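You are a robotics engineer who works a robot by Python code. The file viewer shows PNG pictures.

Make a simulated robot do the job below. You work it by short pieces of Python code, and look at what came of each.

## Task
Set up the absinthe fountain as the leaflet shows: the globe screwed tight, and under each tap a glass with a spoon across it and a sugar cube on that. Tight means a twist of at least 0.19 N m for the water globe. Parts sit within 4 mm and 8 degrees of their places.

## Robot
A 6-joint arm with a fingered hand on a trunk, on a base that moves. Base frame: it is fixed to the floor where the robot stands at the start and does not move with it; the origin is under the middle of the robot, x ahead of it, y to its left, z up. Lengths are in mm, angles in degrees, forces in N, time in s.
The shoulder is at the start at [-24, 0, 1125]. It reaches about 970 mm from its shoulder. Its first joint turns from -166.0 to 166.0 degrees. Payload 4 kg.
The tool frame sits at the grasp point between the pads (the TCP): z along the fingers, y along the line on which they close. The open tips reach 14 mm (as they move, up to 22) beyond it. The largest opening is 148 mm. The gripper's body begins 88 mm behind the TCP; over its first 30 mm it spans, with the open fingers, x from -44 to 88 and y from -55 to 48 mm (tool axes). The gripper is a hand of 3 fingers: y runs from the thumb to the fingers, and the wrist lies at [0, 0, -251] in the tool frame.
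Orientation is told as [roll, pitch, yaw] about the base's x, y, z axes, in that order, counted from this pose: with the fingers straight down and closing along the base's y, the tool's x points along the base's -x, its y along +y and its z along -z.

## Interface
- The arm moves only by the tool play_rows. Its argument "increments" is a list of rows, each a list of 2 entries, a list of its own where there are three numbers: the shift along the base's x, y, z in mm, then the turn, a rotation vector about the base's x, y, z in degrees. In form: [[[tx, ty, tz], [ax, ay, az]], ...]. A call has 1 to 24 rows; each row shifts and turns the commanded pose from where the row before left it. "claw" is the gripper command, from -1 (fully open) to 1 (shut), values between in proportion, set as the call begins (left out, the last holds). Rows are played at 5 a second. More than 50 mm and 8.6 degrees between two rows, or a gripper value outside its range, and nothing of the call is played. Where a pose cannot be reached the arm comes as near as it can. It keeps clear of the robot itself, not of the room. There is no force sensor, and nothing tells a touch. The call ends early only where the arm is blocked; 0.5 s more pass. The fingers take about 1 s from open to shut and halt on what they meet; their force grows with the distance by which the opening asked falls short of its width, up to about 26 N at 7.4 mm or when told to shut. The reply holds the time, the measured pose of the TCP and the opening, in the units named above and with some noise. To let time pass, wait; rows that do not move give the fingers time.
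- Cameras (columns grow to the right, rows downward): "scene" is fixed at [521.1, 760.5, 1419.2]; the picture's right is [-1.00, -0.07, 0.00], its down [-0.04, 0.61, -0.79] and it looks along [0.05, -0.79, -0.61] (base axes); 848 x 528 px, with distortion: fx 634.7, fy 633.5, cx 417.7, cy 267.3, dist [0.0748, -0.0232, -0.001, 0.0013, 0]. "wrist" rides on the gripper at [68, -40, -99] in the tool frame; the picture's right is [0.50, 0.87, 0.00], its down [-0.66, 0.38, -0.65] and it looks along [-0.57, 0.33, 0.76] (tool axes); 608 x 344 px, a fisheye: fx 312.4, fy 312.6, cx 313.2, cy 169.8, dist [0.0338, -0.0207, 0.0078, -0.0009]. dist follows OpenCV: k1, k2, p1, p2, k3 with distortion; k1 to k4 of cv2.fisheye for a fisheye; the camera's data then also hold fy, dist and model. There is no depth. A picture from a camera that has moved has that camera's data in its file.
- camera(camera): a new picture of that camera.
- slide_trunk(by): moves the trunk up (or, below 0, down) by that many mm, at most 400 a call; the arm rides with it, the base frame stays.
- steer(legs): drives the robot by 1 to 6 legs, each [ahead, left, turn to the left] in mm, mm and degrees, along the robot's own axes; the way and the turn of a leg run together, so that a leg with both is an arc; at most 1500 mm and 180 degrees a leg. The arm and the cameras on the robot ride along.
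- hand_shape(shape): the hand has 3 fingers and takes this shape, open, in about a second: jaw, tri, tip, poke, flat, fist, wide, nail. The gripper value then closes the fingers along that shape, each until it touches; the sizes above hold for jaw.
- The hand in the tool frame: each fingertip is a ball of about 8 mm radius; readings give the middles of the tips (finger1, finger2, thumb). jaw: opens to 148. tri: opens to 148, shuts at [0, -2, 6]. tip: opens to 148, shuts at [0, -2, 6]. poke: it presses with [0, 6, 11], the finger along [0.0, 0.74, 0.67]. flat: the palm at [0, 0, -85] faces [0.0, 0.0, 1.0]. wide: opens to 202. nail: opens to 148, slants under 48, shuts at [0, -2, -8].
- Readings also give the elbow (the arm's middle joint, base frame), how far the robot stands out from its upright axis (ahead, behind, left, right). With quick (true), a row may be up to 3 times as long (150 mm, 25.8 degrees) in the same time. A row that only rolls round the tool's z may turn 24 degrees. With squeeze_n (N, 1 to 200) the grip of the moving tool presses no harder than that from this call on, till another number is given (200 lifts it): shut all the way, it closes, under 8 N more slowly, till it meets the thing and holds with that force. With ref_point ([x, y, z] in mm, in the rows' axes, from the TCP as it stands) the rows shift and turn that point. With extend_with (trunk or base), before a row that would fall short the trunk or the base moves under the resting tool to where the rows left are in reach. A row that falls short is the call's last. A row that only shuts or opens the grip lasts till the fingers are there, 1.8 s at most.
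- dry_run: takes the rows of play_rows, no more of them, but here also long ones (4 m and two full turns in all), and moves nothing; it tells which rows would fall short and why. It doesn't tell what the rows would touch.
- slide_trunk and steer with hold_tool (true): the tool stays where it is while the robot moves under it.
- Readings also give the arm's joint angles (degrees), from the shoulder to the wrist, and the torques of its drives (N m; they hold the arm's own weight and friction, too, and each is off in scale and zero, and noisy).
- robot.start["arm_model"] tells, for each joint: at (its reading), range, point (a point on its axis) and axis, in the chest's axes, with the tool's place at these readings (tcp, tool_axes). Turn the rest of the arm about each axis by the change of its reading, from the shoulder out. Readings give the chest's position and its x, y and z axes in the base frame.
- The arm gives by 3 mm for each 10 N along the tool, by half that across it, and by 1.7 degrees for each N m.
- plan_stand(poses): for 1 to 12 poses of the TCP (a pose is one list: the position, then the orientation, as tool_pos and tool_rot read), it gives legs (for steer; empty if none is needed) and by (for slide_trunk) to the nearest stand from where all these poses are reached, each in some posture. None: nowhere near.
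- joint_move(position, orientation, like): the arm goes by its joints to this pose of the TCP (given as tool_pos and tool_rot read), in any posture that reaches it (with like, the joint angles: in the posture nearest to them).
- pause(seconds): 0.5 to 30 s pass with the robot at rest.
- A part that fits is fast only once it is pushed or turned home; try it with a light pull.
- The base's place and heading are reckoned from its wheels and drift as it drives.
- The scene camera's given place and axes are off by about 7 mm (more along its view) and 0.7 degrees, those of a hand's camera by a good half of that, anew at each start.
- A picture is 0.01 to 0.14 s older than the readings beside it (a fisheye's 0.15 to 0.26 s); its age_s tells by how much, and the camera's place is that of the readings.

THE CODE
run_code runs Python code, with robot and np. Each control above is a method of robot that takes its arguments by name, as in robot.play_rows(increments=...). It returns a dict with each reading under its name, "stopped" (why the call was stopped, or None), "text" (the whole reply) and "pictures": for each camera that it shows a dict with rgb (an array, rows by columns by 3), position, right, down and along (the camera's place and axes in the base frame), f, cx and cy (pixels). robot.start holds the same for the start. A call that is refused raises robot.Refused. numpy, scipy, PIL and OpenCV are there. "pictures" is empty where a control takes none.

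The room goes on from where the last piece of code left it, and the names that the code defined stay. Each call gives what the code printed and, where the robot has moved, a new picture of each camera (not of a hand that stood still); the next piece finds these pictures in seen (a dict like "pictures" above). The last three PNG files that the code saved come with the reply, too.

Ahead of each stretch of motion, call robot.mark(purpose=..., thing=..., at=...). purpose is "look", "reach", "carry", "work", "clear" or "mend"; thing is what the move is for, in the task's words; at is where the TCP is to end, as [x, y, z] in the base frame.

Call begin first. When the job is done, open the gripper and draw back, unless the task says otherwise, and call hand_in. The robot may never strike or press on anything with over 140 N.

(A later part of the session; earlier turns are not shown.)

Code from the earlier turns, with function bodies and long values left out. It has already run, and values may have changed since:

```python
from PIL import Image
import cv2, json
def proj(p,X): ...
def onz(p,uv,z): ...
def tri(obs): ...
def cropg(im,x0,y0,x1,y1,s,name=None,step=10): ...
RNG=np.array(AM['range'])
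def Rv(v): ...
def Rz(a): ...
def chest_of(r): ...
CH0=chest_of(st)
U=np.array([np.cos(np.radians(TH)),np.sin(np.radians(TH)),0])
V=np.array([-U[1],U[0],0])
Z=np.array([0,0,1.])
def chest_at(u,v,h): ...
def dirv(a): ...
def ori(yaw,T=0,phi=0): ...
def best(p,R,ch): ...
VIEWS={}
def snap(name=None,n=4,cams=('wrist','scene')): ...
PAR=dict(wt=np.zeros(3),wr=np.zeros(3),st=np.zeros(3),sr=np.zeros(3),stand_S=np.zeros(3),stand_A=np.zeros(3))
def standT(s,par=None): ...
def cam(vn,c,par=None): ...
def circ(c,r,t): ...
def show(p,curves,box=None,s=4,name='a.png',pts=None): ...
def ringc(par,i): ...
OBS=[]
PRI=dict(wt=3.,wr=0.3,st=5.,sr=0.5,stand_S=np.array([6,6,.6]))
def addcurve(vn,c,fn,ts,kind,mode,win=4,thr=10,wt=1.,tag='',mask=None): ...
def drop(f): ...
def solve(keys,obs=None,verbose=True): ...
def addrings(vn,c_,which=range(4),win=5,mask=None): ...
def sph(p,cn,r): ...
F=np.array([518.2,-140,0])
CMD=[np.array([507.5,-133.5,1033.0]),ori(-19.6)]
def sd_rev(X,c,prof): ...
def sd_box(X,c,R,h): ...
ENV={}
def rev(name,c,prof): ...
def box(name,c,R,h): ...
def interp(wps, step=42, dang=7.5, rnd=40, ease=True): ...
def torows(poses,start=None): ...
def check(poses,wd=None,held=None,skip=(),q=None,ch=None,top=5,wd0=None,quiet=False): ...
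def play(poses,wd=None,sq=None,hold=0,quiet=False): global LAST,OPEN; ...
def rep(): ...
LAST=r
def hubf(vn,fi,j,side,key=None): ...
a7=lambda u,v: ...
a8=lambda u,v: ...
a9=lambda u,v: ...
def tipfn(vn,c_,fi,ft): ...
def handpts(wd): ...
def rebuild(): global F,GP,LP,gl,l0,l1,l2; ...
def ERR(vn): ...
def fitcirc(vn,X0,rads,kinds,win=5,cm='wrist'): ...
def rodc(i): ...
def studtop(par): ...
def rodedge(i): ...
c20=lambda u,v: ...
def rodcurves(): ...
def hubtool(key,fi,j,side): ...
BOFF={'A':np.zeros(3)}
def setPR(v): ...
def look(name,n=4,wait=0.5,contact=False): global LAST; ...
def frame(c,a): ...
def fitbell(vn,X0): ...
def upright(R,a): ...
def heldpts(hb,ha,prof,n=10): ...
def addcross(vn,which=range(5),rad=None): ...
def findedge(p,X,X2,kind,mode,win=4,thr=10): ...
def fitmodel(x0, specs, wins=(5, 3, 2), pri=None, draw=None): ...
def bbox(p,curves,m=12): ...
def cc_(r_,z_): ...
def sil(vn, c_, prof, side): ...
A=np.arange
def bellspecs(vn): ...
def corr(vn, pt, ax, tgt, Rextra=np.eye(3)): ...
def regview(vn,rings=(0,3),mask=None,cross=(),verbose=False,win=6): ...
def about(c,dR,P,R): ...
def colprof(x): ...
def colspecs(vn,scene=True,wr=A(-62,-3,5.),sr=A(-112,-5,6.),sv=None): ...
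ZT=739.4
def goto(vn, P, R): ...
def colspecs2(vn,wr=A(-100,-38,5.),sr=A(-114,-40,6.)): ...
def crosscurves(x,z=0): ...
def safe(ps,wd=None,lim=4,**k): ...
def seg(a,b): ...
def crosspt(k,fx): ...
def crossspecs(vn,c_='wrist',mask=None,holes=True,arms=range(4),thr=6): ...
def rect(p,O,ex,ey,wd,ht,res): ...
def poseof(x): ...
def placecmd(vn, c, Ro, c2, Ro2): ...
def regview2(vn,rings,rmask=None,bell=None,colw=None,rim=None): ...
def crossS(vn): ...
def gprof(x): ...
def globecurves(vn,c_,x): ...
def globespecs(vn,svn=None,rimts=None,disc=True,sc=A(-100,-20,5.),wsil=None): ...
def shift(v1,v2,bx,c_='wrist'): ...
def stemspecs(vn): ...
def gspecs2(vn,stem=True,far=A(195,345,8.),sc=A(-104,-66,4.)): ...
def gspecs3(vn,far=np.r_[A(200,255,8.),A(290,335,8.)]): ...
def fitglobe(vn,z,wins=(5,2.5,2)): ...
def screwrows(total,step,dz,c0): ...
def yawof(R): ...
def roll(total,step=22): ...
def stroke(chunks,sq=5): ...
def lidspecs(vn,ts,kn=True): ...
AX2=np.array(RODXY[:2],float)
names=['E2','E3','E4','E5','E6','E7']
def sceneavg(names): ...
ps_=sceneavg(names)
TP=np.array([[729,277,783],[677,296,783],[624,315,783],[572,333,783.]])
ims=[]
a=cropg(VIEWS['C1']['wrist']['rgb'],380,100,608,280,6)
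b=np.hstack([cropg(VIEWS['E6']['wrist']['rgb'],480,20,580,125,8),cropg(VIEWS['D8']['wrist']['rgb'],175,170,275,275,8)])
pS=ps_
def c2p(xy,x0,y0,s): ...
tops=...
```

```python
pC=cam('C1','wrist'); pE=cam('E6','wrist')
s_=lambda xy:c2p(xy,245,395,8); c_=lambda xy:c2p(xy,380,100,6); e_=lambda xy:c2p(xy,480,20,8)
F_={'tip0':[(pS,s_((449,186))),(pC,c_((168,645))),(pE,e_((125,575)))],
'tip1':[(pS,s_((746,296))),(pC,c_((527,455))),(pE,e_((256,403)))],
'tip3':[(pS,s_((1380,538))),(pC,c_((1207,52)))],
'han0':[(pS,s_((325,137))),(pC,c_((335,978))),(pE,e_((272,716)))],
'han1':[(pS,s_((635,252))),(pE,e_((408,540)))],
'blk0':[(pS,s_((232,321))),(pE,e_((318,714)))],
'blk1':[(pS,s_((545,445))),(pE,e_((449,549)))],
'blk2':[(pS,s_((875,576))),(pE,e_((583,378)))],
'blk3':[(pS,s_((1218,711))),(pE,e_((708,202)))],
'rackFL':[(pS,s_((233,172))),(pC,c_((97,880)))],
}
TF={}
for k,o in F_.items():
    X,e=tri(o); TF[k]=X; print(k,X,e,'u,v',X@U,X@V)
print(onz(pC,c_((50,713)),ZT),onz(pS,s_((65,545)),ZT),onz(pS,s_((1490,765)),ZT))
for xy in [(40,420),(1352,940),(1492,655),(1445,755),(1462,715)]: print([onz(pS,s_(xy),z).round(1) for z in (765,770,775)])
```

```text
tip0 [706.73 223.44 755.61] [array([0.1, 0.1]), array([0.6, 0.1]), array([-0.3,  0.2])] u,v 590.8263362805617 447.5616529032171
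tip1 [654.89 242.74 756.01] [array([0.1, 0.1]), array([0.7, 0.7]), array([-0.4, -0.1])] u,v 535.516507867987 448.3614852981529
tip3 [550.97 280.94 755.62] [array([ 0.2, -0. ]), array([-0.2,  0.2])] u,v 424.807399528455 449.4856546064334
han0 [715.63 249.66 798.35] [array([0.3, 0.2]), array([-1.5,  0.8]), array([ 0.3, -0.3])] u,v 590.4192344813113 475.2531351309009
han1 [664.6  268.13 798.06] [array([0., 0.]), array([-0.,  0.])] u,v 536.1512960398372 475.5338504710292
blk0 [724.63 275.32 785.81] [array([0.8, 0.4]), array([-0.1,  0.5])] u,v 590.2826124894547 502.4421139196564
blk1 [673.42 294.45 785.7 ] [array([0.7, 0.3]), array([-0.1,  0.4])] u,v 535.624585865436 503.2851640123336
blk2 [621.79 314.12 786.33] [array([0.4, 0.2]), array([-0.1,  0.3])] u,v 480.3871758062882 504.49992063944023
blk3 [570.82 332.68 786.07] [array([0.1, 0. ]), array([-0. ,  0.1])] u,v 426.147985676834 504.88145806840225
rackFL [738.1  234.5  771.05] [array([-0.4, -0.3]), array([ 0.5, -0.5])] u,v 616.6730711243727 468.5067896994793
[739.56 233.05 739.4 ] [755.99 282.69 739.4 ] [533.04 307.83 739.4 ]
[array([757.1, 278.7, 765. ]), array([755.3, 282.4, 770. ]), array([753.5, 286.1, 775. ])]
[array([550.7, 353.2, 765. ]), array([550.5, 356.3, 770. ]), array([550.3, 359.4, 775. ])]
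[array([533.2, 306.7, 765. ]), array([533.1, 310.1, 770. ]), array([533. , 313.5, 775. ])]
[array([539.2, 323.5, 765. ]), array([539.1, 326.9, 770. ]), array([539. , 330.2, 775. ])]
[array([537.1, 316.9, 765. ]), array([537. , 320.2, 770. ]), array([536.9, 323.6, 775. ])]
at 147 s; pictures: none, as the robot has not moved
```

```python
YB=24.86; ZC=948.2
TAPB=[np.array([*TF['blk%d'%i][:2],770.]) for i in range(4)]; TAPA=250.
def tapgrip(O,a,T=30,opt='a',c=(24.5,8.3)):
    yaw=a+90 if opt=='a' else a-150
    R=ori(yaw,T,a); C=O+dirv(a)*c[0]+Z*c[1]; return C-R[:,2]*6,R
ch=chest_of(LAST); print(ch, RNG)
for opt in 'ab':
    for i in range(4):
        P,R=tapgrip(TAPB[i],TAPA,30,opt); q,e=best(P,R,ch); print(opt,'rack',i,q.round(0),round(e,1))
    for k in range(4):
        a=YB+90*k; O=np.array([*AX2,ZC])+dirv(a)*45
        P,R=tapgrip(O,a,30,opt); q,e=best(P,R,ch); print(opt,'arm',round(a),q.round(0),round(e,1))
a=YB+180; O=np.array([*AX2,ZC])+dirv(a)*45; P,R=tapgrip(O,a,30,'a')
for dz in (-300,-200,-100,100,200):
    q,e=best(P,R,(ch[0]+[0,0,dz],ch[1])); print(dz,q.round(0),round(e,1))
print(LAST['text'])
```

```text
(array([ 111.8,  -90.8, 1130.2]), array([[ 0.93,  0.34,  0.12],
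       [-0.33,  0.94, -0.04],
       [-0.13,  0.  ,  0.99]])) [[-164.  164.]
 [ -84.  118.]
 [   0.    0.]
 [   2.  147.]
 [-164.  164.]
 [-115.  115.]
 [-172.  172.]]
a rack 0 [-42.  58.   0.  82.  51.  22. -94.] 0.1
a rack 1 [ -46.   54.    0.   91.   66.   17. -106.] 0.0
a rack 2 [ -51.   52.    0.  100.   88.   13. -126.] 0.0
a rack 3 [ -56.   50.    0.  106.  117.   12. -151.] 0.0
a arm 25 [-25.  35.   0.  90. -13.  77. 167.] 0.0
a arm 115 [-46.  11.   0. 138. -58.  43. 141.] 0.0
a arm 205 [ 12.  -1.   0. 147. -94. -26.  42.] 79.0
a arm 295 [   6.   28.    0.  102.   21.   68. -153.] 0.0
b rack 0 [-42.  58.   0.  82.  51.  22. 146.] 0.0
b rack 1 [-46.  54.   0.  91.  66.  17. 134.] 0.0
b rack 2 [-51.  52.   0. 100.  88.  13. 114.] 0.1
b rack 3 [-56.  50.   0. 106. 117.  12.  89.] 0.0
b arm 25 [-25.  35.   0.  90. -13.  77.  47.] 0.0
b arm 115 [-46.  11.   0. 138. -58.  43.  21.] 0.0
b arm 205 [ 12.  -1.   0. 147. -94. -26. -78.] 79.1
b arm 295 [  6.  28.   0. 102.  21.  68.  87.] 0.1
-300 [ 15. -31.   0. 121.  30.  69. -67.] 0.0
-200 [ 14. -28.   0. 136.  34.  53. -76.] 0.0
-100 [  13.  -18.    0.  147. -132.  -37.   85.] 0.9
100 [ 12.  23.   0. 147. -52. -34.  -5.] 82.3
200 [ 11.  47.   0. 147. -37. -47. -24.] 6.0
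clock: 147.2
tool_pos: [517.1, -140.7, 1132.1]
tool_rot: [3.4, -4.0, -30.3]
width: 18.0
shape: jaw
fingertips: [[13.2, 9.0, 4.4], [-13.3, 8.5, 6.4], [0.0, -14.3, 5.3]]
joint angles: [-14.2, -8.4, 0.0, 117.2, -0.5, 58.9, -65.3]
joint torques: [0.1, -6.45, -0.25, -5.34, -0.18, 0.32, -0.1]
elbow: [169.1, -115.4, 1502.4]
trunk travel left (down, up): [-275.0, 42.0]
robot x, y, heading: [163.4, -107.1, -19.6]
stands out: [399.0, 278.0, 357.0, 260.0]
chest position: [111.8, -90.8, 1130.2]
chest axes: [[0.9333, -0.334, -0.132], [0.3369, 0.9415, 0.0], [0.1243, -0.0444, 0.9912]]
at 147 s; pictures: none, as the robot has not moved
```

```python
print(CH0, F)
def poses_all():
    L=[]
    for i in range(4): L.append(('rack%d'%i,*tapgrip(TAPB[i],TAPA,30,'a')))
    for k in range(4):
        a=YB+90*k; O=np.array([*AX2,ZC])+dirv(a)*45
        L.append(('tap%d'%k,*tapgrip(O,a,30,'a')))
    for k in range(4):
        a=YB+90*k; L.append(('spoon%d'%k,np.array([*AX2,878])+dirv(a)*165,ori(a,0,0)))
    for k in range(4):
        a=YB+90*k; L.append(('cube%d'%k,np.array([*AX2,882])+dirv(a)*100,ori(a,35,a)))
    L.append(('gD',np.array([784,206,850.]),ori(0,40,205)))
    L.append(('gB',np.array([495,-632,850.]),ori(0,40,120)))
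    L.append(('sp3',np.array([240,-510,765.]),ori(0,0,0)))
    L.append(('cu3',np.array([295,-372,755.]),ori(0,30,0)))
    return L
PA=poses_all()
u0,v0=np.array([163.4,-107.1,0])@U,np.array([163.4,-107.1,0])@V; print(u0,v0)
for du,dv in [(0,0),(-80,0),(-110,0),(-140,0),(-110,60),(-80,120),(-110,120),(-40,200)]:
    ch=chest_at(u0+du,v0+dv,-19.6); out=[]
    for n,P,R in PA:
        q,e=best(P,R,ch); out.append('%s:%d/%d%s'%(n,q[3],q[5],'' if e<1 else '!%d'%e))
    print(du,dv,' '.join(out))
```

```text
(array([ -53.3,    0.2, 1129.6]), array([[ 0.99,  0.  ,  0.13],
       [ 0.  ,  1.  ,  0.  ],
       [-0.13,  0.  ,  0.99]])) [ 517.93 -139.48    0.  ]
189.8590509056966 -46.0815666963278
0 0 rack0:82/21 rack1:91/16 rack2:100/13 rack3:106/12 tap0:90/77 tap1:138/43 tap2:147/-26!79 tap3:102/67 spoon0:98/38 spoon1:138/17 spoon2:147/8!54 spoon3:108/33 cube0:79/78 cube1:137/43 cube2:147/-39!127 cube3:94/67 gD:91/-7 gB:107/-16 sp3:117/14 cu3:121/31
-80 0 rack0:63/32 rack1:76/24 rack2:87/18 rack3:96/14 tap0:70/86 tap1:127/42 tap2:140/25 tap3:82/76 spoon0:79/48 spoon1:126/23!24 spoon2:137/16 spoon3:89/43 cube0:54/91 cube1:128/42 cube2:145/35 cube3:72/78 gD:75/2 gB:92/-7 sp3:108/-20 cu3:107/41
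-110 0 rack0:54/37 rack1:70/28 rack2:81/21 rack3:91/16 tap0:60/91 tap1:122/42 tap2:135/25 tap3:73/80 spoon0:71/53 spoon1:121/26!4 spoon2:132/20 spoon3:81/47 cube0:40/98 cube1:124/42 cube2:140/33 cube3:62/83 gD:68/7 gB:86/-5 sp3:104/23 cu3:101/45
-140 0 rack0:42/44 rack1:61/33 rack2:75/25 rack3:86/19 tap0:47/97 tap1:117/42 tap2:130/26 tap3:64/85 spoon0:61/58 spoon1:116/29 spoon2:126/23 spoon3:72/52 cube0:2/115!6 cube1:119/42 cube2:135/31 cube3:49/89 gD:59/12 gB:78/5 sp3:99/26 cu3:94/50
-110 60 rack0:67/34 rack1:80/26 rack2:91/21 rack3:101/17 tap0:66/87 tap1:128/36 tap2:132/31 tap3:71/83 spoon0:76/50 spoon1:126/23 spoon2:130/21 spoon3:80/48 cube0:50/92 cube1:130/38 cube2:136/35 cube3:58/87 gD:79/4 gB:77/2 sp3:93/29 cu3:96/47
-80 120 rack0:83/29 rack1:95/23 rack2:105/20 rack3:114/19 tap0:79/79 tap1:137/31 tap2:133/36 tap3:76/82 spoon0:87/44 spoon1:135/18 spoon2:132/20 spoon3:84/45 cube0:68/82 cube1:140/36 cube2:135/39 cube3:63/86 gD:93/-9 gB:73/-4 sp3:86/34!12 cu3:95/46
-110 120 rack0:76/32 rack1:89/26 rack2:100/22 rack3:109/19 tap0:70/83 tap1:132/31 tap2:128/36 tap3:66/86 spoon0:79/48 spoon1:130/21 spoon2:127/23 spoon3:76/50 cube0:57/87 cube1:136/35 cube2:131/38 cube3:51/91 gD:87/-8 gB:66/8 sp3:81/36 cu3:89/50
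-40 200 rack0:100/26 rack1:111/23 rack2:120/23 rack3:128/-25 tap0:92/71 tap1:147/24!4 tap2:130/43 tap3:78/82 spoon0:99/38 spoon1:144/12 spoon2:130/21 spoon3:87/44 cube0:84/72 cube1:147/37!59 cube2:130/43 cube3:65/86 gD:109/-19 gB:64/12 sp3:72/-42!36 cu3:91/45
at 147 s; pictures: none, as the robot has not moved
```

```python
P0_,R0__=CMD
ps=[(P0_+[0,0,z],R0__) for z in (2.5,3.5,4,10,25,45,62)]
safe(ps,60,lim=-30,skip=('lid',),wd0=18)
robot.mark(purpose='clear',thing='lid',at=[float(x) for x in ps[-1][0]])
r=play(ps,wd=60)
robot.mark(purpose='reach',thing='tap',at=[560.,305.,785.])
r=robot.steer(legs=[[-100,50,0]]); LAST=r
print(r['text'])
```

```text
n 7 ikerr 0.1 qend [-15. -11.   0. 110.  -1.  69. -65.] maxdq [0. 1. 0. 3. 0. 3. 0.] min|J6| 59.0
  clear [('globe', (12.9, 0, 35)), ('rod', (148.8, 0, 35)), ('crossA', (164.2, 0, 35)), ('crossB', (164.6, 0, 35)), ('col', (183.9, 0, 35))]
t 149.1 pos [519.3, -139.5, 1191.6] err [3.21 0.77 2.28] [ 0.21 -0.11 -0.17] w 61.5 q [-14.6, -10.7, 0.0, 109.5, -0.6, 68.9, -64.9] 
   tq [0.07, -7.95, -0.17, -8.44, 0.09, -0.06, -0.14] tips [[32.9, 19.5, 4.6], [-32.8, 18.7, 5.0], [0.2, -37.9, 6.2]]
clock: 150.9
tool_pos: [441.7, -59.7, 1191.6]
tool_rot: [3.3, -3.8, -30.3]
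width: 61.5
shape: jaw
fingertips: [[32.9, 19.5, 4.6], [-32.8, 18.7, 5.0], [0.2, -37.9, 6.2]]
joint angles: [-14.6, -10.6, 0.0, 109.5, -0.6, 68.9, -64.8]
joint torques: [-0.19, -7.64, -0.51, -8.16, 0.15, 0.03, -0.13]
elbow: [75.8, -34.6, 1500.7]
trunk travel left (down, up): [-275.0, 42.0]
robot x, y, heading: [83.4, -26.0, -19.9]
stands out: [415.0, 278.0, 356.0, 260.0]
chest position: [33.8, -10.8, 1129.2]
chest axes: [[0.9334, -0.3335, -0.1326], [0.3365, 0.9417, 0.0002], [0.1248, -0.0448, 0.9912]]
at 151 s; pictures: scene, wrist
```

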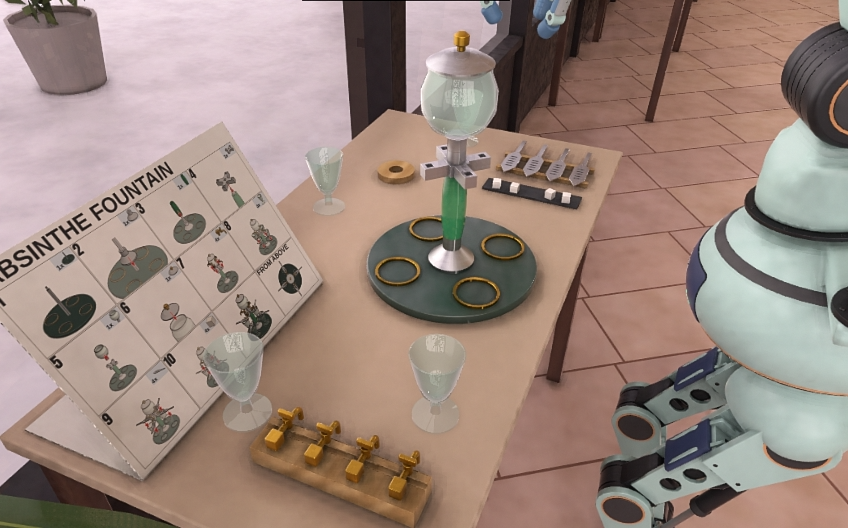

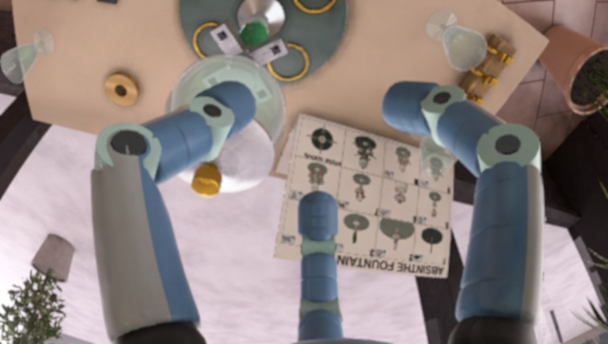

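```python
CMD[0]=CMD[0]+np.array([-77.8,80.1,0]); STAND='B'; PAR['stand_B']=np.zeros(3); BOFF['B']=BOFF['A'].copy(); PRI['stand_B']=np.array([5,5,1.])
print(PAR['stand_A'])
v=look('F1',n=6,wait=0,contact=True)
p=cam('F1','wrist')
cv=[circ(ringc(PAR,i),35.7,A(0,361,5.)) for i in range(4)]+[circ([*PAR['base'][:2],753.1],147.4,A(0,361,3.)),circ([*AX2,1101.8],49.2,A(0,361,5.)),circ([*AX2,1138.8],10.7,A(0,361,5.)),circ([*AX2,808.55-48.3],39.9,A(0,361,5.))]
cv+=[np.array([b+[0,0,16]]) for b in TAPB]+[circ([643.8,-463.2,ZT+14],40,A(0,361,5.))]
show(p,cv,[90,0,530,210],3,'a.png')
```

```text
[0. 0. 0.]
F1 P [ 440.76  -60.53 1191.69] read-Pm [ 0.94  0.83 -0.09] Pm-cmd-b [2.69 0.63 1.82] rot-cmd [ 0.23 -0.1  -0.23] w 61.5
at 151 s; pictures: a.png
```

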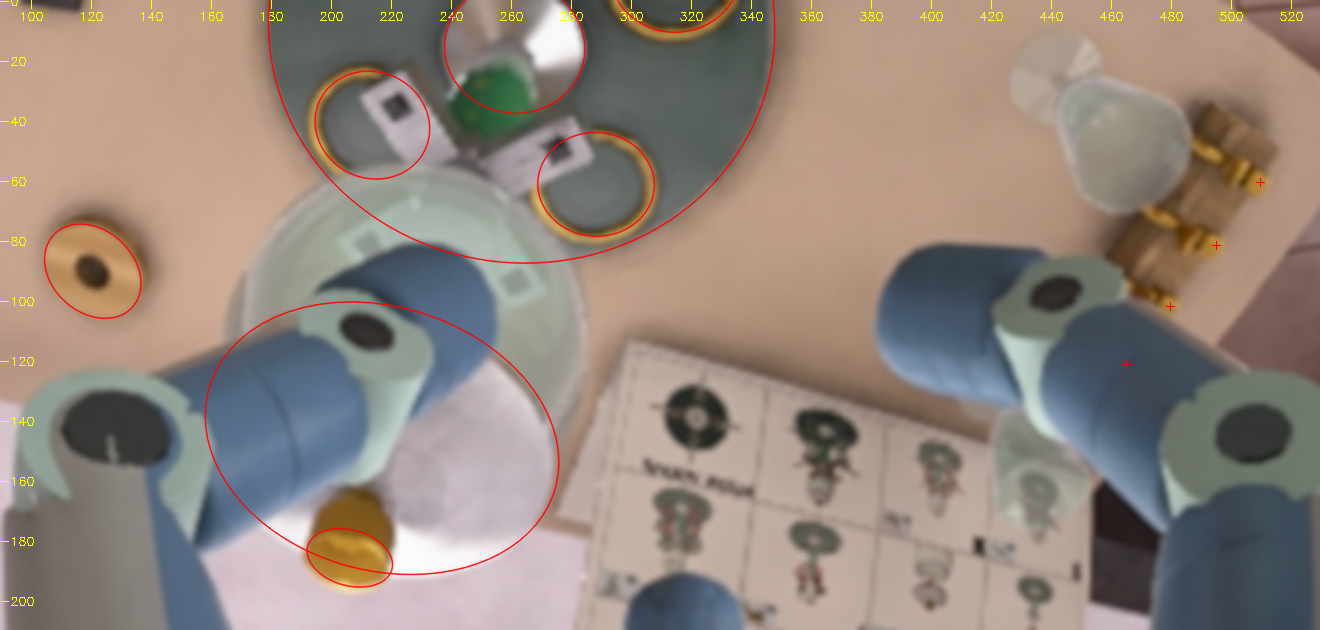

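```python
drop(lambda o:o[0]=='F1')
pts=[addrings('F1','wrist',range(4),4,lambda uv:~((uv[:,0]>205)&(uv[:,0]<290)&(uv[:,1]<66)&(uv[:,1]>15))&(uv[:,1]>3))]
pts.append(addcurve('F1','wrist',lambda par,t:circ([*AX2,1101.8],49.2,t),A(0,360,4.),'rgb',0,3,5,1.,'lid',lambda uv:((uv[:,0]>258)&(uv[:,1]>120))|((uv[:,0]>225)&(uv[:,1]>170))))
pts.append(addcurve('F1','wrist',lambda par,t:circ([*par['base'][:2],753.1],147.4,t),A(0,360,3.),'gold',0,3,6,.7,'rim',lambda uv:(uv[:,1]>3)&((uv[:,0]>290)|((uv[:,0]<195)&(uv[:,1]<50)))))
solve(['stand_B','e_F1'],[o for o in OBS if o[0]=='F1'])
show(cam('F1','wrist'),cv,[90,0,530,210],3,'a.png',np.vstack(pts))
# rack and taps into the collision model
RA=Rz(TAPA)
def tapenv(name,O,a):
    R=Rz(a); box(name+'b',O+R@[0,0,8],R,[8,8,8]); box(name+'p',O+R@[30,0,8],R,[22,3.5,3.5]); box(name+'v',O+R@[27.5,0,11],R,[5.5,5.5,9]); box(name+'h',O+R@[27.5,0,26],R,[3,11,4]); box(name+'s',O+R@[55,0,-3],R,[3.5,3.5,11.5])
def deltap(name):
    for s in 'bpvhs': ENV.pop(name+s,None)
for i in range(4): tapenv('T%d'%i,TAPB[i],TAPA)
rc=np.mean(TAPB,0); box('rack',rc+RA@[10,0,-15.5],RA,[26,110,15.5])
def tapcurves(O,R):
    def bx(c,h):
        c=np.array(c,float);h=np.array(h,float); s=np.array([[1,1],[-1,1],[-1,-1],[1,-1],[1,1.]]); L=[np.c_[s,np.full(5,z)]*h+c for z in(1,-1)]+[np.array([[*k,1],[*k,-1]])*h+c for k in s[:4]]; return L
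    t=np.radians(A(0,91,10.)); pipe=np.vstack([[8,0,8],np.c_[43+12*np.sin(t),0*t,-4+12*np.cos(t)],[55,0,-14.4]])
    L=bx([0,0,8],[8,8,8])+bx([27.5,0,26],[3,11,4])+[pipe,circ([27.5,0,3],6,A(0,361,20.)),circ([27.5,0,17],6,A(0,361,20.))]
    return [x@R.T+O for x in L]
cvt=sum([tapcurves(b,RA) for b in TAPB],[])
show(pS,cvt,[245,395,440,528],8,'b.png')
```

```text
stand_B [-1.39  1.55  0.1 ] +- [0.69 0.51 0.23]
e_F1 [-0.01  0.01 -0.03 -0.03 -0.05  0.  ] +- [0.45 0.45 0.39 0.04 0.05 0.06]
rms [('F1w', 'rim', 1.19)]
at 151 s; pictures: a.png, b.png
```

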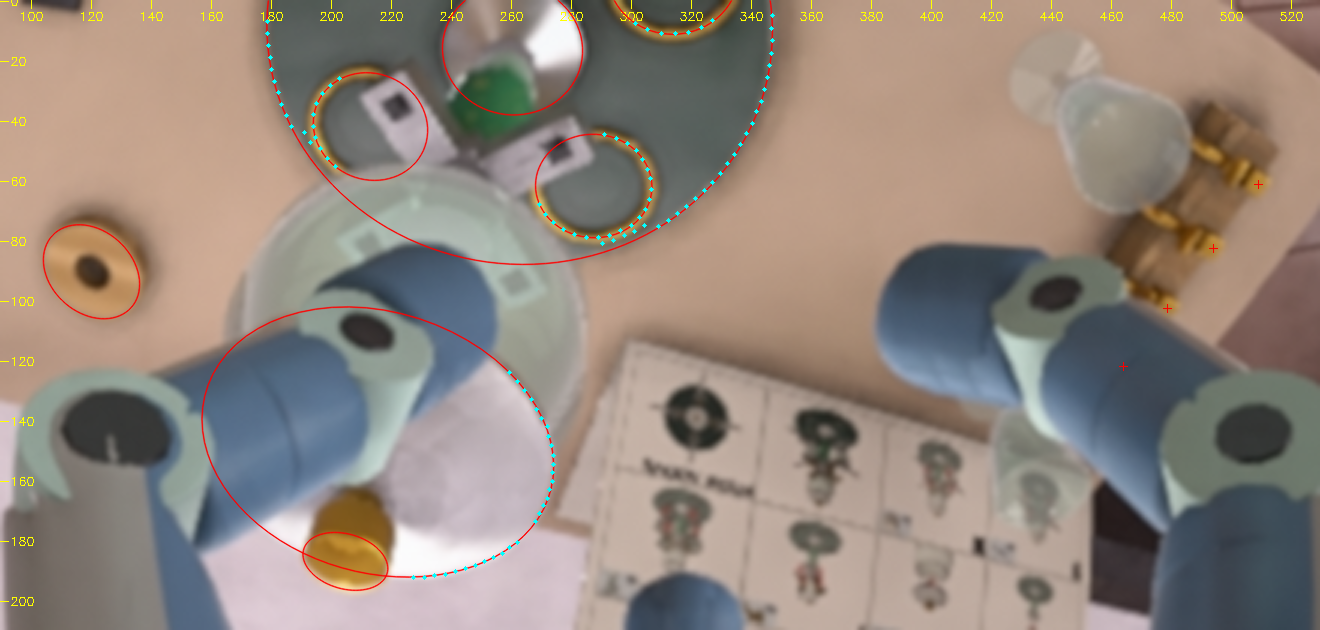

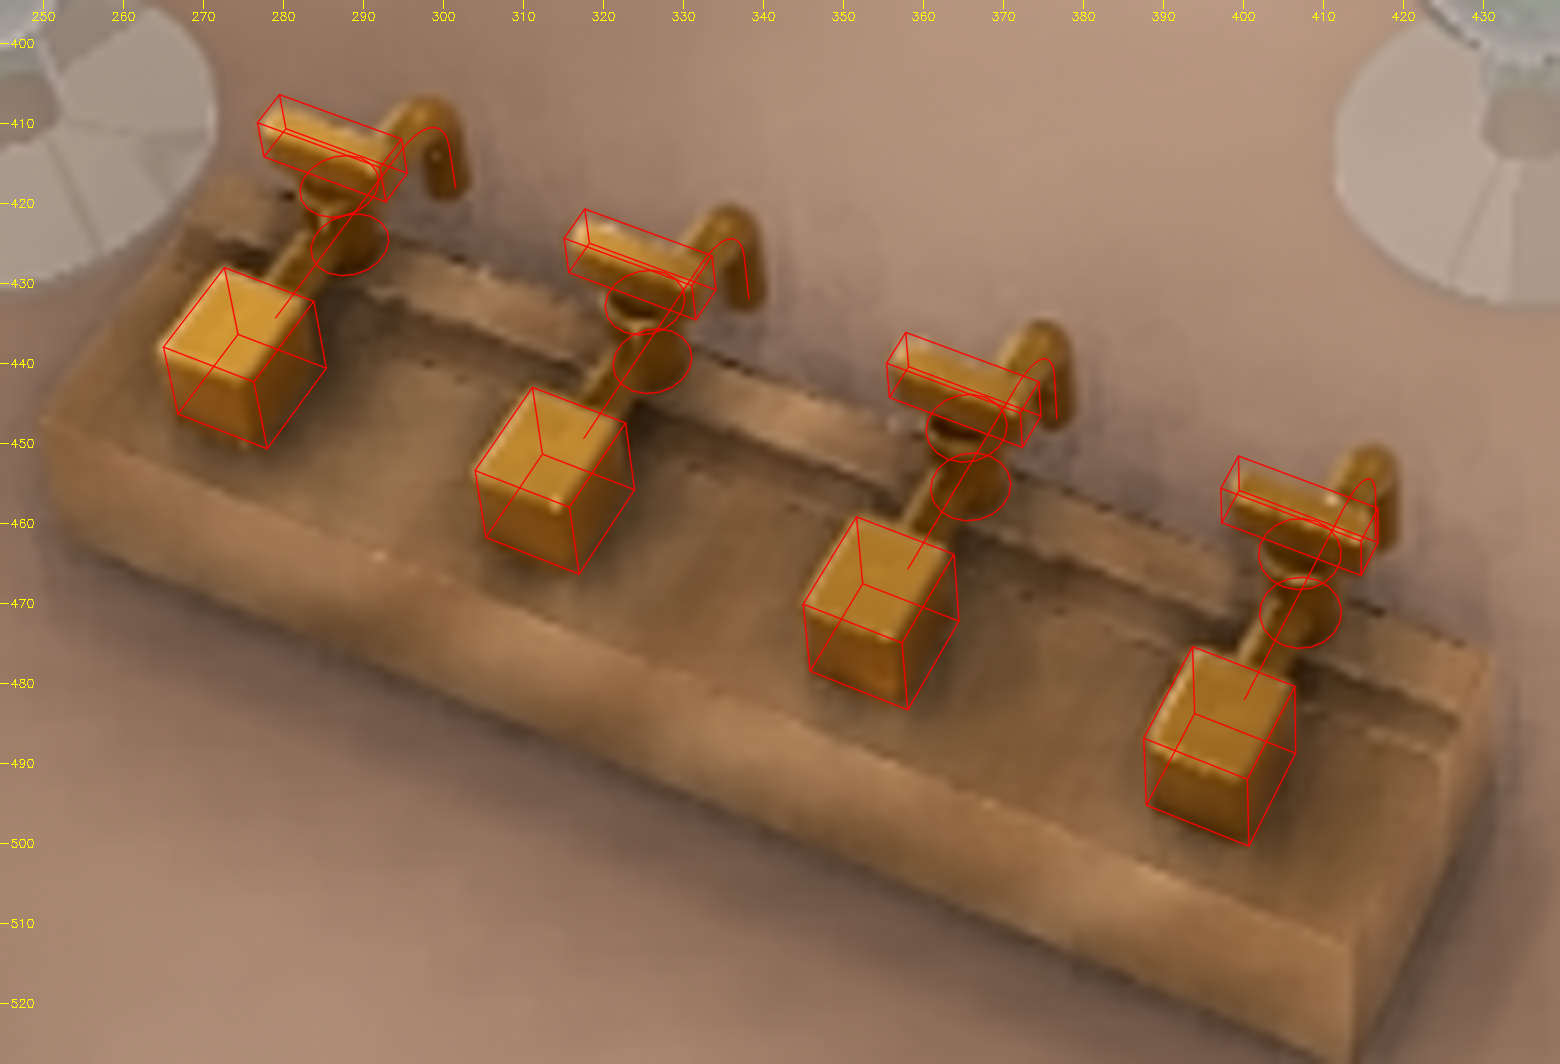

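```python
v=snap('F1s',12,cams=('scene',)); v['stand']='B'
pS=cam('F1s','scene')
im=np.hstack([cropg(pS['rgb'],195,322,280,440,8),cropg(pS['rgb'],398,322,478,440,8)])
Image.fromarray(im).save('a.png')
print(onz(pS,[435.5,412],ZT+2),onz(pS,[246.5,412],ZT+2))
```

```text
[531.9  190.91 741.4 ] [785.19 206.31 741.4 ]
at 151 s; pictures: a.png
```

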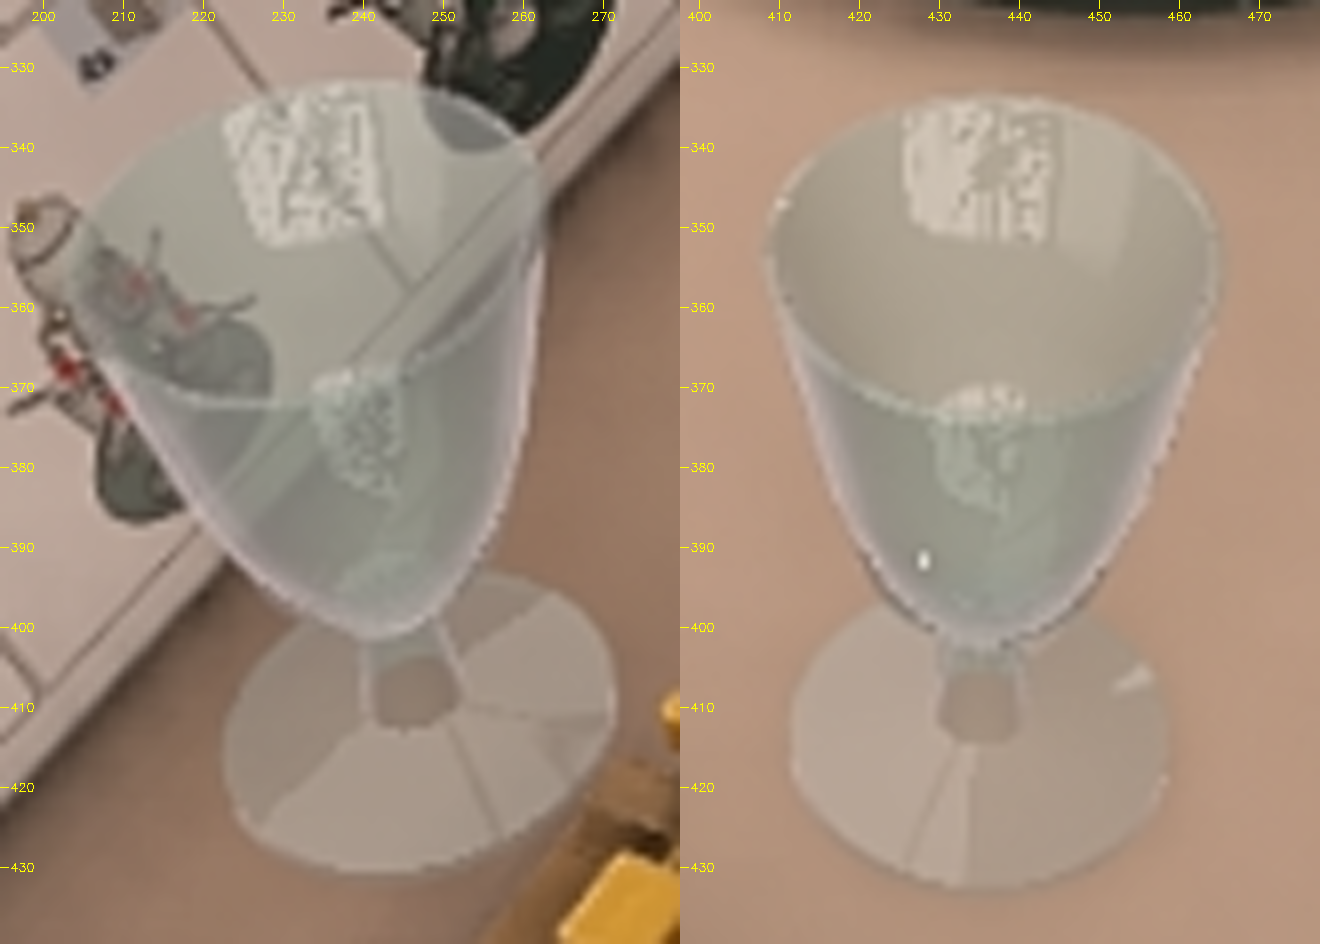

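```python
def pS_cam(): return cam('F1s','scene')
GZ=np.array([30,38,50,70,95,115.])
def gprof(x): return np.c_[np.r_[x[5:10],x[3]],np.r_[GZ[:5],x[4]]]
def silg(vn,c_,side,getc,getprof):
    p0=cam(vn,c_)['position']
    def fn(x,t):
        from scipy.interpolate import PchipInterpolator
        pr_=getprof(x); f=PchipInterpolator(pr_[:,1],pr_[:,0]); c0=getc(x); q=p0-c0; D=np.hypot(q[0],q[1]); a0=np.arctan2(q[1],q[0]); pr=f(t); sl=f(t,1)
        a=a0+side*np.arccos(np.clip((pr+sl*(q[2]-t))/D,-1,1)); return np.c_[pr*np.cos(a),pr*np.sin(a),t]+c0
    return fn
x0=np.array([531.9,190.9,33,36,115,9,15,22,28,33.])
gc=lambda x:np.array([x[0],x[1],ZT])
S=[('F1s','scene',lambda x,t:circ(gc(x)+[0,0,1.5],x[2],t),A(-40,221,8.),'rgb',0,3,None),
   ('F1s','scene',lambda x,t:circ(gc(x)+[0,0,x[4]],x[3],t),A(185,356,6.),'rgb',0,3,None)]
S+=[('F1s','scene',silg('F1s','scene',s,gc,gprof),A(44,104,3.),'rgb',0,3,None) for s in(1,-1)]
xg=fitmodel(x0,S,wins=(7,4,3,2),pri=[5,5,3,4,8,3,3,4,4,4],draw=None)
cvg=[circ(gc(xg)+[0,0,1.5],xg[2],A(0,361,5.)),circ(gc(xg)+[0,0,xg[4]],xg[3],A(0,361,5.))]+[circ(gc(xg)+[0,0,z],r_,A(0,361,5.)) for r_,z in gprof(xg)[:-1]]
show(pS,cvg,[398,322,478,440],8,'a.png')
```

```text
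tmp [532.37 192.04  32.11  34.84 115.03   9.25  13.42  19.42  26.63  31.96] +- [0.09 0.25 0.15 0.36 0.55 2.96 0.85 0.29 0.23 0.2 ]
rms []
at 151 s; pictures: fit.png, a.png
```

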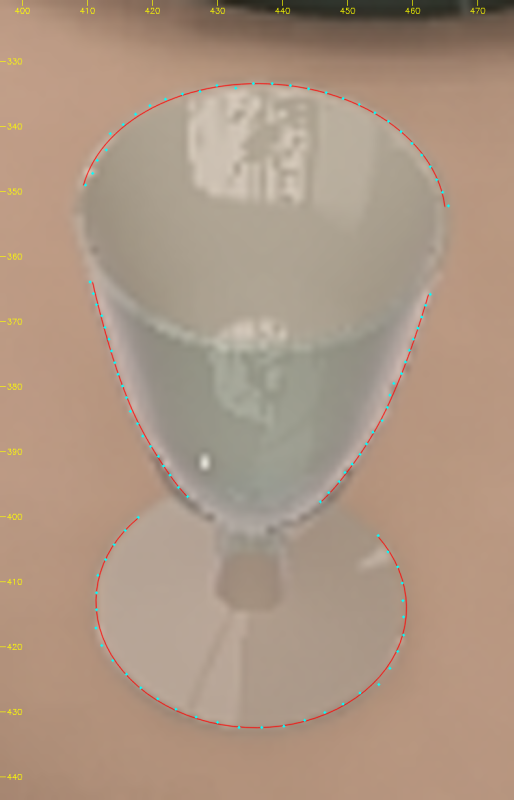

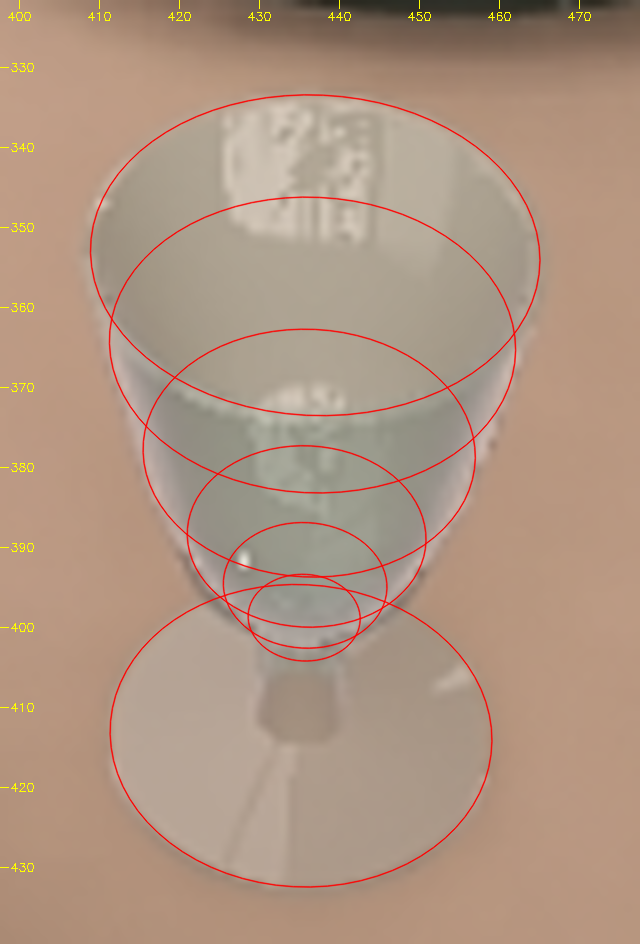

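```python
GLASS=[(32.2,0),(32.2,2.5),(7.5,6),(6.5,26),(8,30),(14,38),(20.5,50),(27.5,70),(32.6,95),(35.5,114.6)]
GPR=np.array(GLASS[4:],float)
def fitglass(vn,c_,xy,z0=ZT,foot=A(-40,221,8.),rim=A(185,356,6.),pri=5):
    g=lambda x:np.array([x[0],x[1],z0])
    S=[(vn,c_,lambda x,t:circ(g(x)+[0,0,1.5],32.1,t),foot,'rgb',0,3,None),(vn,c_,lambda x,t:circ(g(x)+[0,0,114.6],35.3,t),rim,'rgb',0,3,None)]
    return fitmodel(np.array(xy,float),S,wins=(6,3,2),pri=[pri,pri])
GL={'C':xg[:2].copy()}
GL['D']=fitglass('F1s','scene',[785.2,206.3])
for k in 'CD': rev('glass'+k,[*GL[k],ZT],GLASS)
def clr(P,R,wd,keys):
    H=handpts(wd); X=H[:,:3]@R.T+P; o={}
    for k in keys:
        d=ENV[k][0](X,*ENV[k][1:])-H[:,3]; o[k]=(round(float(d.min()),1),int(d.argmin()))
    return o
for T in (15,20,25,30):
    for opt in 'ab':
        row=[]
        for i in range(4):
            P,R=tapgrip(TAPB[i],TAPA,T,opt); row.append([v_ for v_ in clr(P,R,86,['glassC','glassD']).values() if v_[0]<30])
        P,R=tapgrip(np.array([*AX2,ZC])+dirv(YB)*45,YB,T,opt)
        print(T,opt,row,clr(P,R,86,['globe']),clr(P+[0,0,18],R,40,['globe']))
```

```text
tmp [784.63 204.46] +- [0.13 0.16]
rms []
15 a [[(-0.3, 13)], [(10.0, 65)], [(14.6, 65)], [(9.2, 27)]] {'globe': (-5.9, 42)} {'globe': (0.3, 42)}
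15 b [[(-0.4, 25)], [(29.1, 65)], [(23.0, 40)], [(9.8, 3)]] {'globe': (-5.9, 50)} {'globe': (0.3, 50)}
20 a [[(-3.7, 13)], [(0.3, 65)], [(5.3, 65)], [(6.0, 54)]] {'globe': (3.1, 42)} {'globe': (9.7, 42)}
20 b [[(-3.9, 25)], [], [(14.0, 40)], [(6.0, 38)]] {'globe': (3.1, 50)} {'globe': (9.7, 50)}
25 a [[(23.9, 66), (-6.8, 14)], [(-9.3, 65)], [(-3.5, 65)], [(-3.2, 54)]] {'globe': (11.9, 42)} {'globe': (12.3, 5)}
25 b [[(-7.1, 26)], [], [(5.5, 40)], [(-3.2, 38)]] {'globe': (11.9, 50)} {'globe': (12.2, 30)}
30 a [[(19.4, 66), (-9.6, 14)], [(-18.0, 65)], [(-9.9, 65)], [(-10.1, 54)]] {'globe': (20.9, 42)} {'globe': (14.2, 6)}
30 b [[(-9.9, 26)], [], [(-1.6, 40)], [(-10.1, 38)]] {'globe': (20.9, 50)} {'globe': (14.2, 18)}
at 151 s; pictures: fit.png
```

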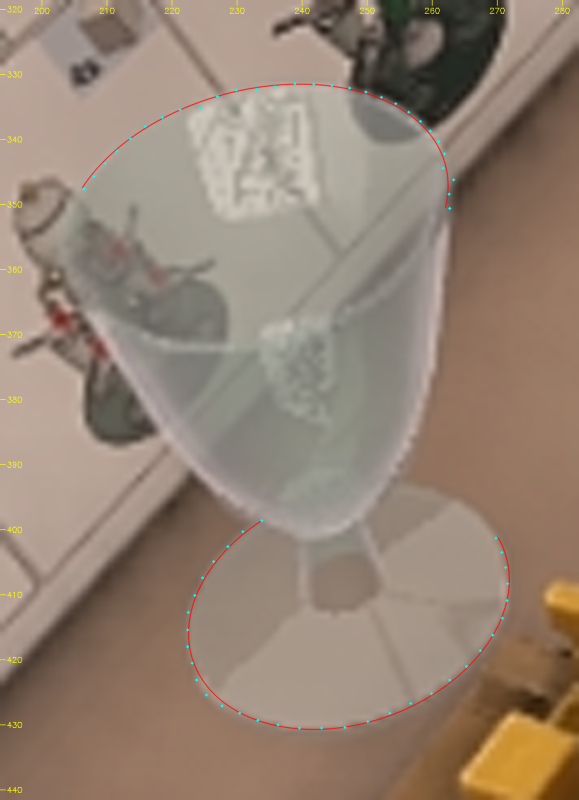

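```python
def w2c(P,R):
    Rs,ts=standT(STAND); return Rs.T@(P-ts)-BOFF[STAND],Rs.T@R
def c2w(P,R):
    Rs,ts=standT(STAND); return Rs@(P+BOFF[STAND])+ts,Rs@R
def tapgrip(O,a,T=21,opt='a',c=(25,9.5),lat=0):
    yaw=a+90 if opt=='a' else a-150
    R=ori(yaw,T,a); R=Rv(R@(dirv(270) if opt=='a' else dirv(30))*lat)@R; C=O+dirv(a)*c[0]+Z*c[1]; return C-R[:,2]*6,R
ch=chest_of(LAST)
for opt in 'ab':
    print(opt,[best(*w2c(*tapgrip(TAPB[i],TAPA,21,opt)),ch)[0].round(0)[[0,3,4,5,6]].tolist() for i in range(4)])
    print(opt,[best(*w2c(*tapgrip(np.array([*AX2,ZC])+dirv(YB+90*k)*45,YB+90*k,21,opt)),ch)[0].round(0)[[0,3,4,5,6]].tolist() for k in range(4)])
Pg,Rg=w2c(*tapgrip(TAPB[3],TAPA,21,'a'))
pre=Pg+np.array([0,0,48.])-dirv(TAPA)*8
wps=[tuple(CMD),(np.array([480,120,1130.]),ori(-26,6,200)),(pre+[-8,-10,90],Rg),(pre,Rg)]
ps=interp(wps,step=44,dang=7.5,rnd=60)
qs,e,res=check(ps,86,top=6)
print(qs[::3].round(0))
print(robot.dry_run(increments=torows(ps))['text'])
```

```text
a [[-36.0, 60.0, 20.0, 39.0, -69.0], [-39.0, 75.0, 24.0, 30.0, -71.0], [-42.0, 86.0, 28.0, 23.0, -73.0], [-46.0, 96.0, 35.0, 16.0, -77.0]]
a [[-15.0, 77.0, -12.0, 75.0, 156.0], [-25.0, 126.0, -44.0, 34.0, 106.0], [12.0, 131.0, 46.0, 27.0, -96.0], [7.0, 82.0, 15.0, 71.0, -149.0]]
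b [[-36.0, 61.0, 20.0, 39.0, 171.0], [-39.0, 75.0, 24.0, 30.0, 169.0], [-42.0, 86.0, 28.0, 23.0, 167.0], [-46.0, 96.0, 35.0, 16.0, 163.0]]
b [[-15.0, 77.0, -12.0, 75.0, 36.0], [-25.0, 126.0, -44.0, 34.0, -14.0], [12.0, 131.0, 46.0, 27.0, 144.0], [7.0, 82.0, 15.0, 71.0, 91.0]]
n 15 ikerr 0.0 qend [-47.  45.   0.  96.  26.  20. -67.] maxdq [6. 5. 0. 2. 6. 5. 6.] min|J6| 20.0
  clear [('glassC', (7.5, 14, 27)), ('T3p', (19.4, 14, 35)), ('T3s', (19.9, 14, 35)), ('T3h', (25.9, 14, 35)), ('T3v', (27.1, 14, 35)), ('rack', (37.6, 14, 35))]
[[-15. -11.   0. 110.  -1.  69. -65.]
 [-31.  -6.   0. 111.  -4.  63. -50.]
 [-42.   5.   0. 108.  -4.  54. -40.]
 [-45.  18.   0. 107.   4.  39. -45.]
 [-47.  33.   0. 101.  18.  27. -58.]
 [-47.  45.   0.  96.  26.  20. -67.]]
every row is in reach
fingertips at the last pose, as now bent (base frame): [[545.0, 345.0, 837.0], [607.0, 322.0, 836.0], [558.0, 284.0, 815.0]]
at 151 s; pictures: scene, wrist
```

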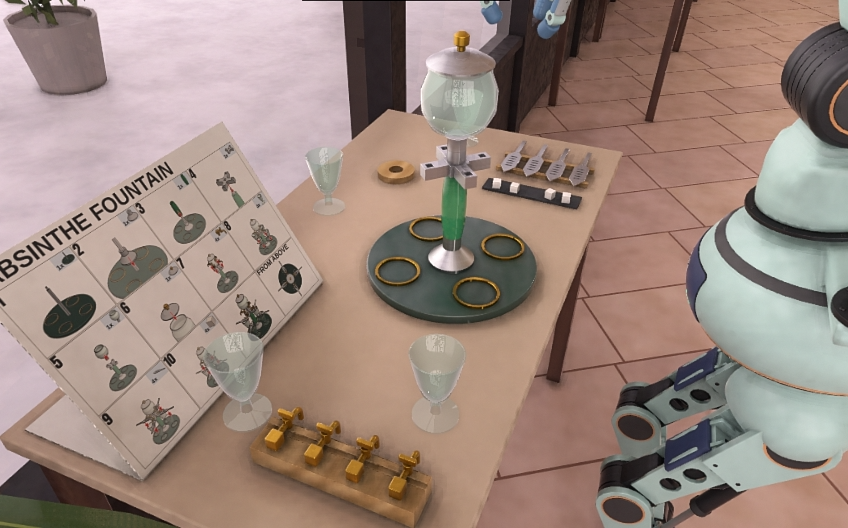

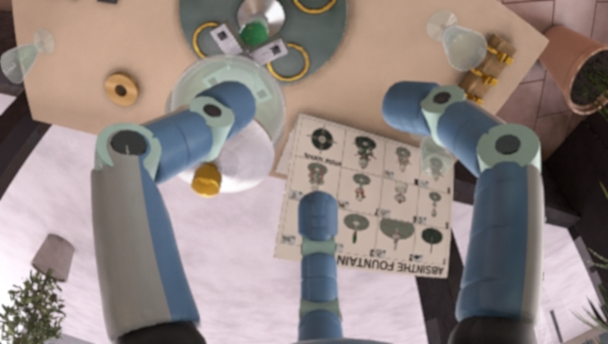

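```python
pre=Pg+np.array([0,0,45.])-dirv(TAPA)*16
wps=[tuple(CMD),(np.array([480,130,1130.]),ori(-26,6,200)),(pre+[-3,0,90],Rg),(pre,Rg)]
ps=interp(wps,step=44,dang=7.5,rnd=60)
safe(ps,86,lim=10)
robot.mark(purpose='reach',thing='tap',at=[float(x) for x in Pg])
r=play(ps,wd=86)
v=look('F2',n=6)
p=cam('F2','wrist')
show(p,cvt,[150,0,480,220],4,'a.png')
cropg(v['scene']['rgb'],330,270,530,528,4,'b.png')
```

```text
n 15 ikerr 0.0 qend [-48.  46.   0.  94.  25.  20. -66.] maxdq [7. 5. 0. 3. 6. 5. 6.] min|J6| 20.0
  clear [('T3p', (13.7, 14, 35)), ('glassC', (15.7, 14, 27)), ('T3s', (16.0, 14, 35)), ('T3h', (17.5, 14, 35)), ('T3v', (18.6, 14, 35))]
t 154.3 pos [573.7, 321.1, 832.1] err [ 4.32 -0.45  2.54] [ 0.19 -0.07 -0.  ] w 85.3 q [-47.5, 46.3, 0.0, 94.0, 25.2, 20.8, -65.6] 
   tq [-1.74, -20.97, -0.66, -6.15, 0.27, -0.13, -0.17] tips [[43.4, 25.2, 4.5], [-43.7, 25.6, 6.1], [0.0, -51.3, 5.8]]
F2 P [571.69 320.89 831.65] read-Pm [ 1.12 -0.13 -0.01] Pm-cmd-b [3.62 0.46 2.21] rot-cmd [ 0.23 -0.03 -0.1 ] w 85.3
at 155 s; pictures: scene, wrist, a.png, b.png
```

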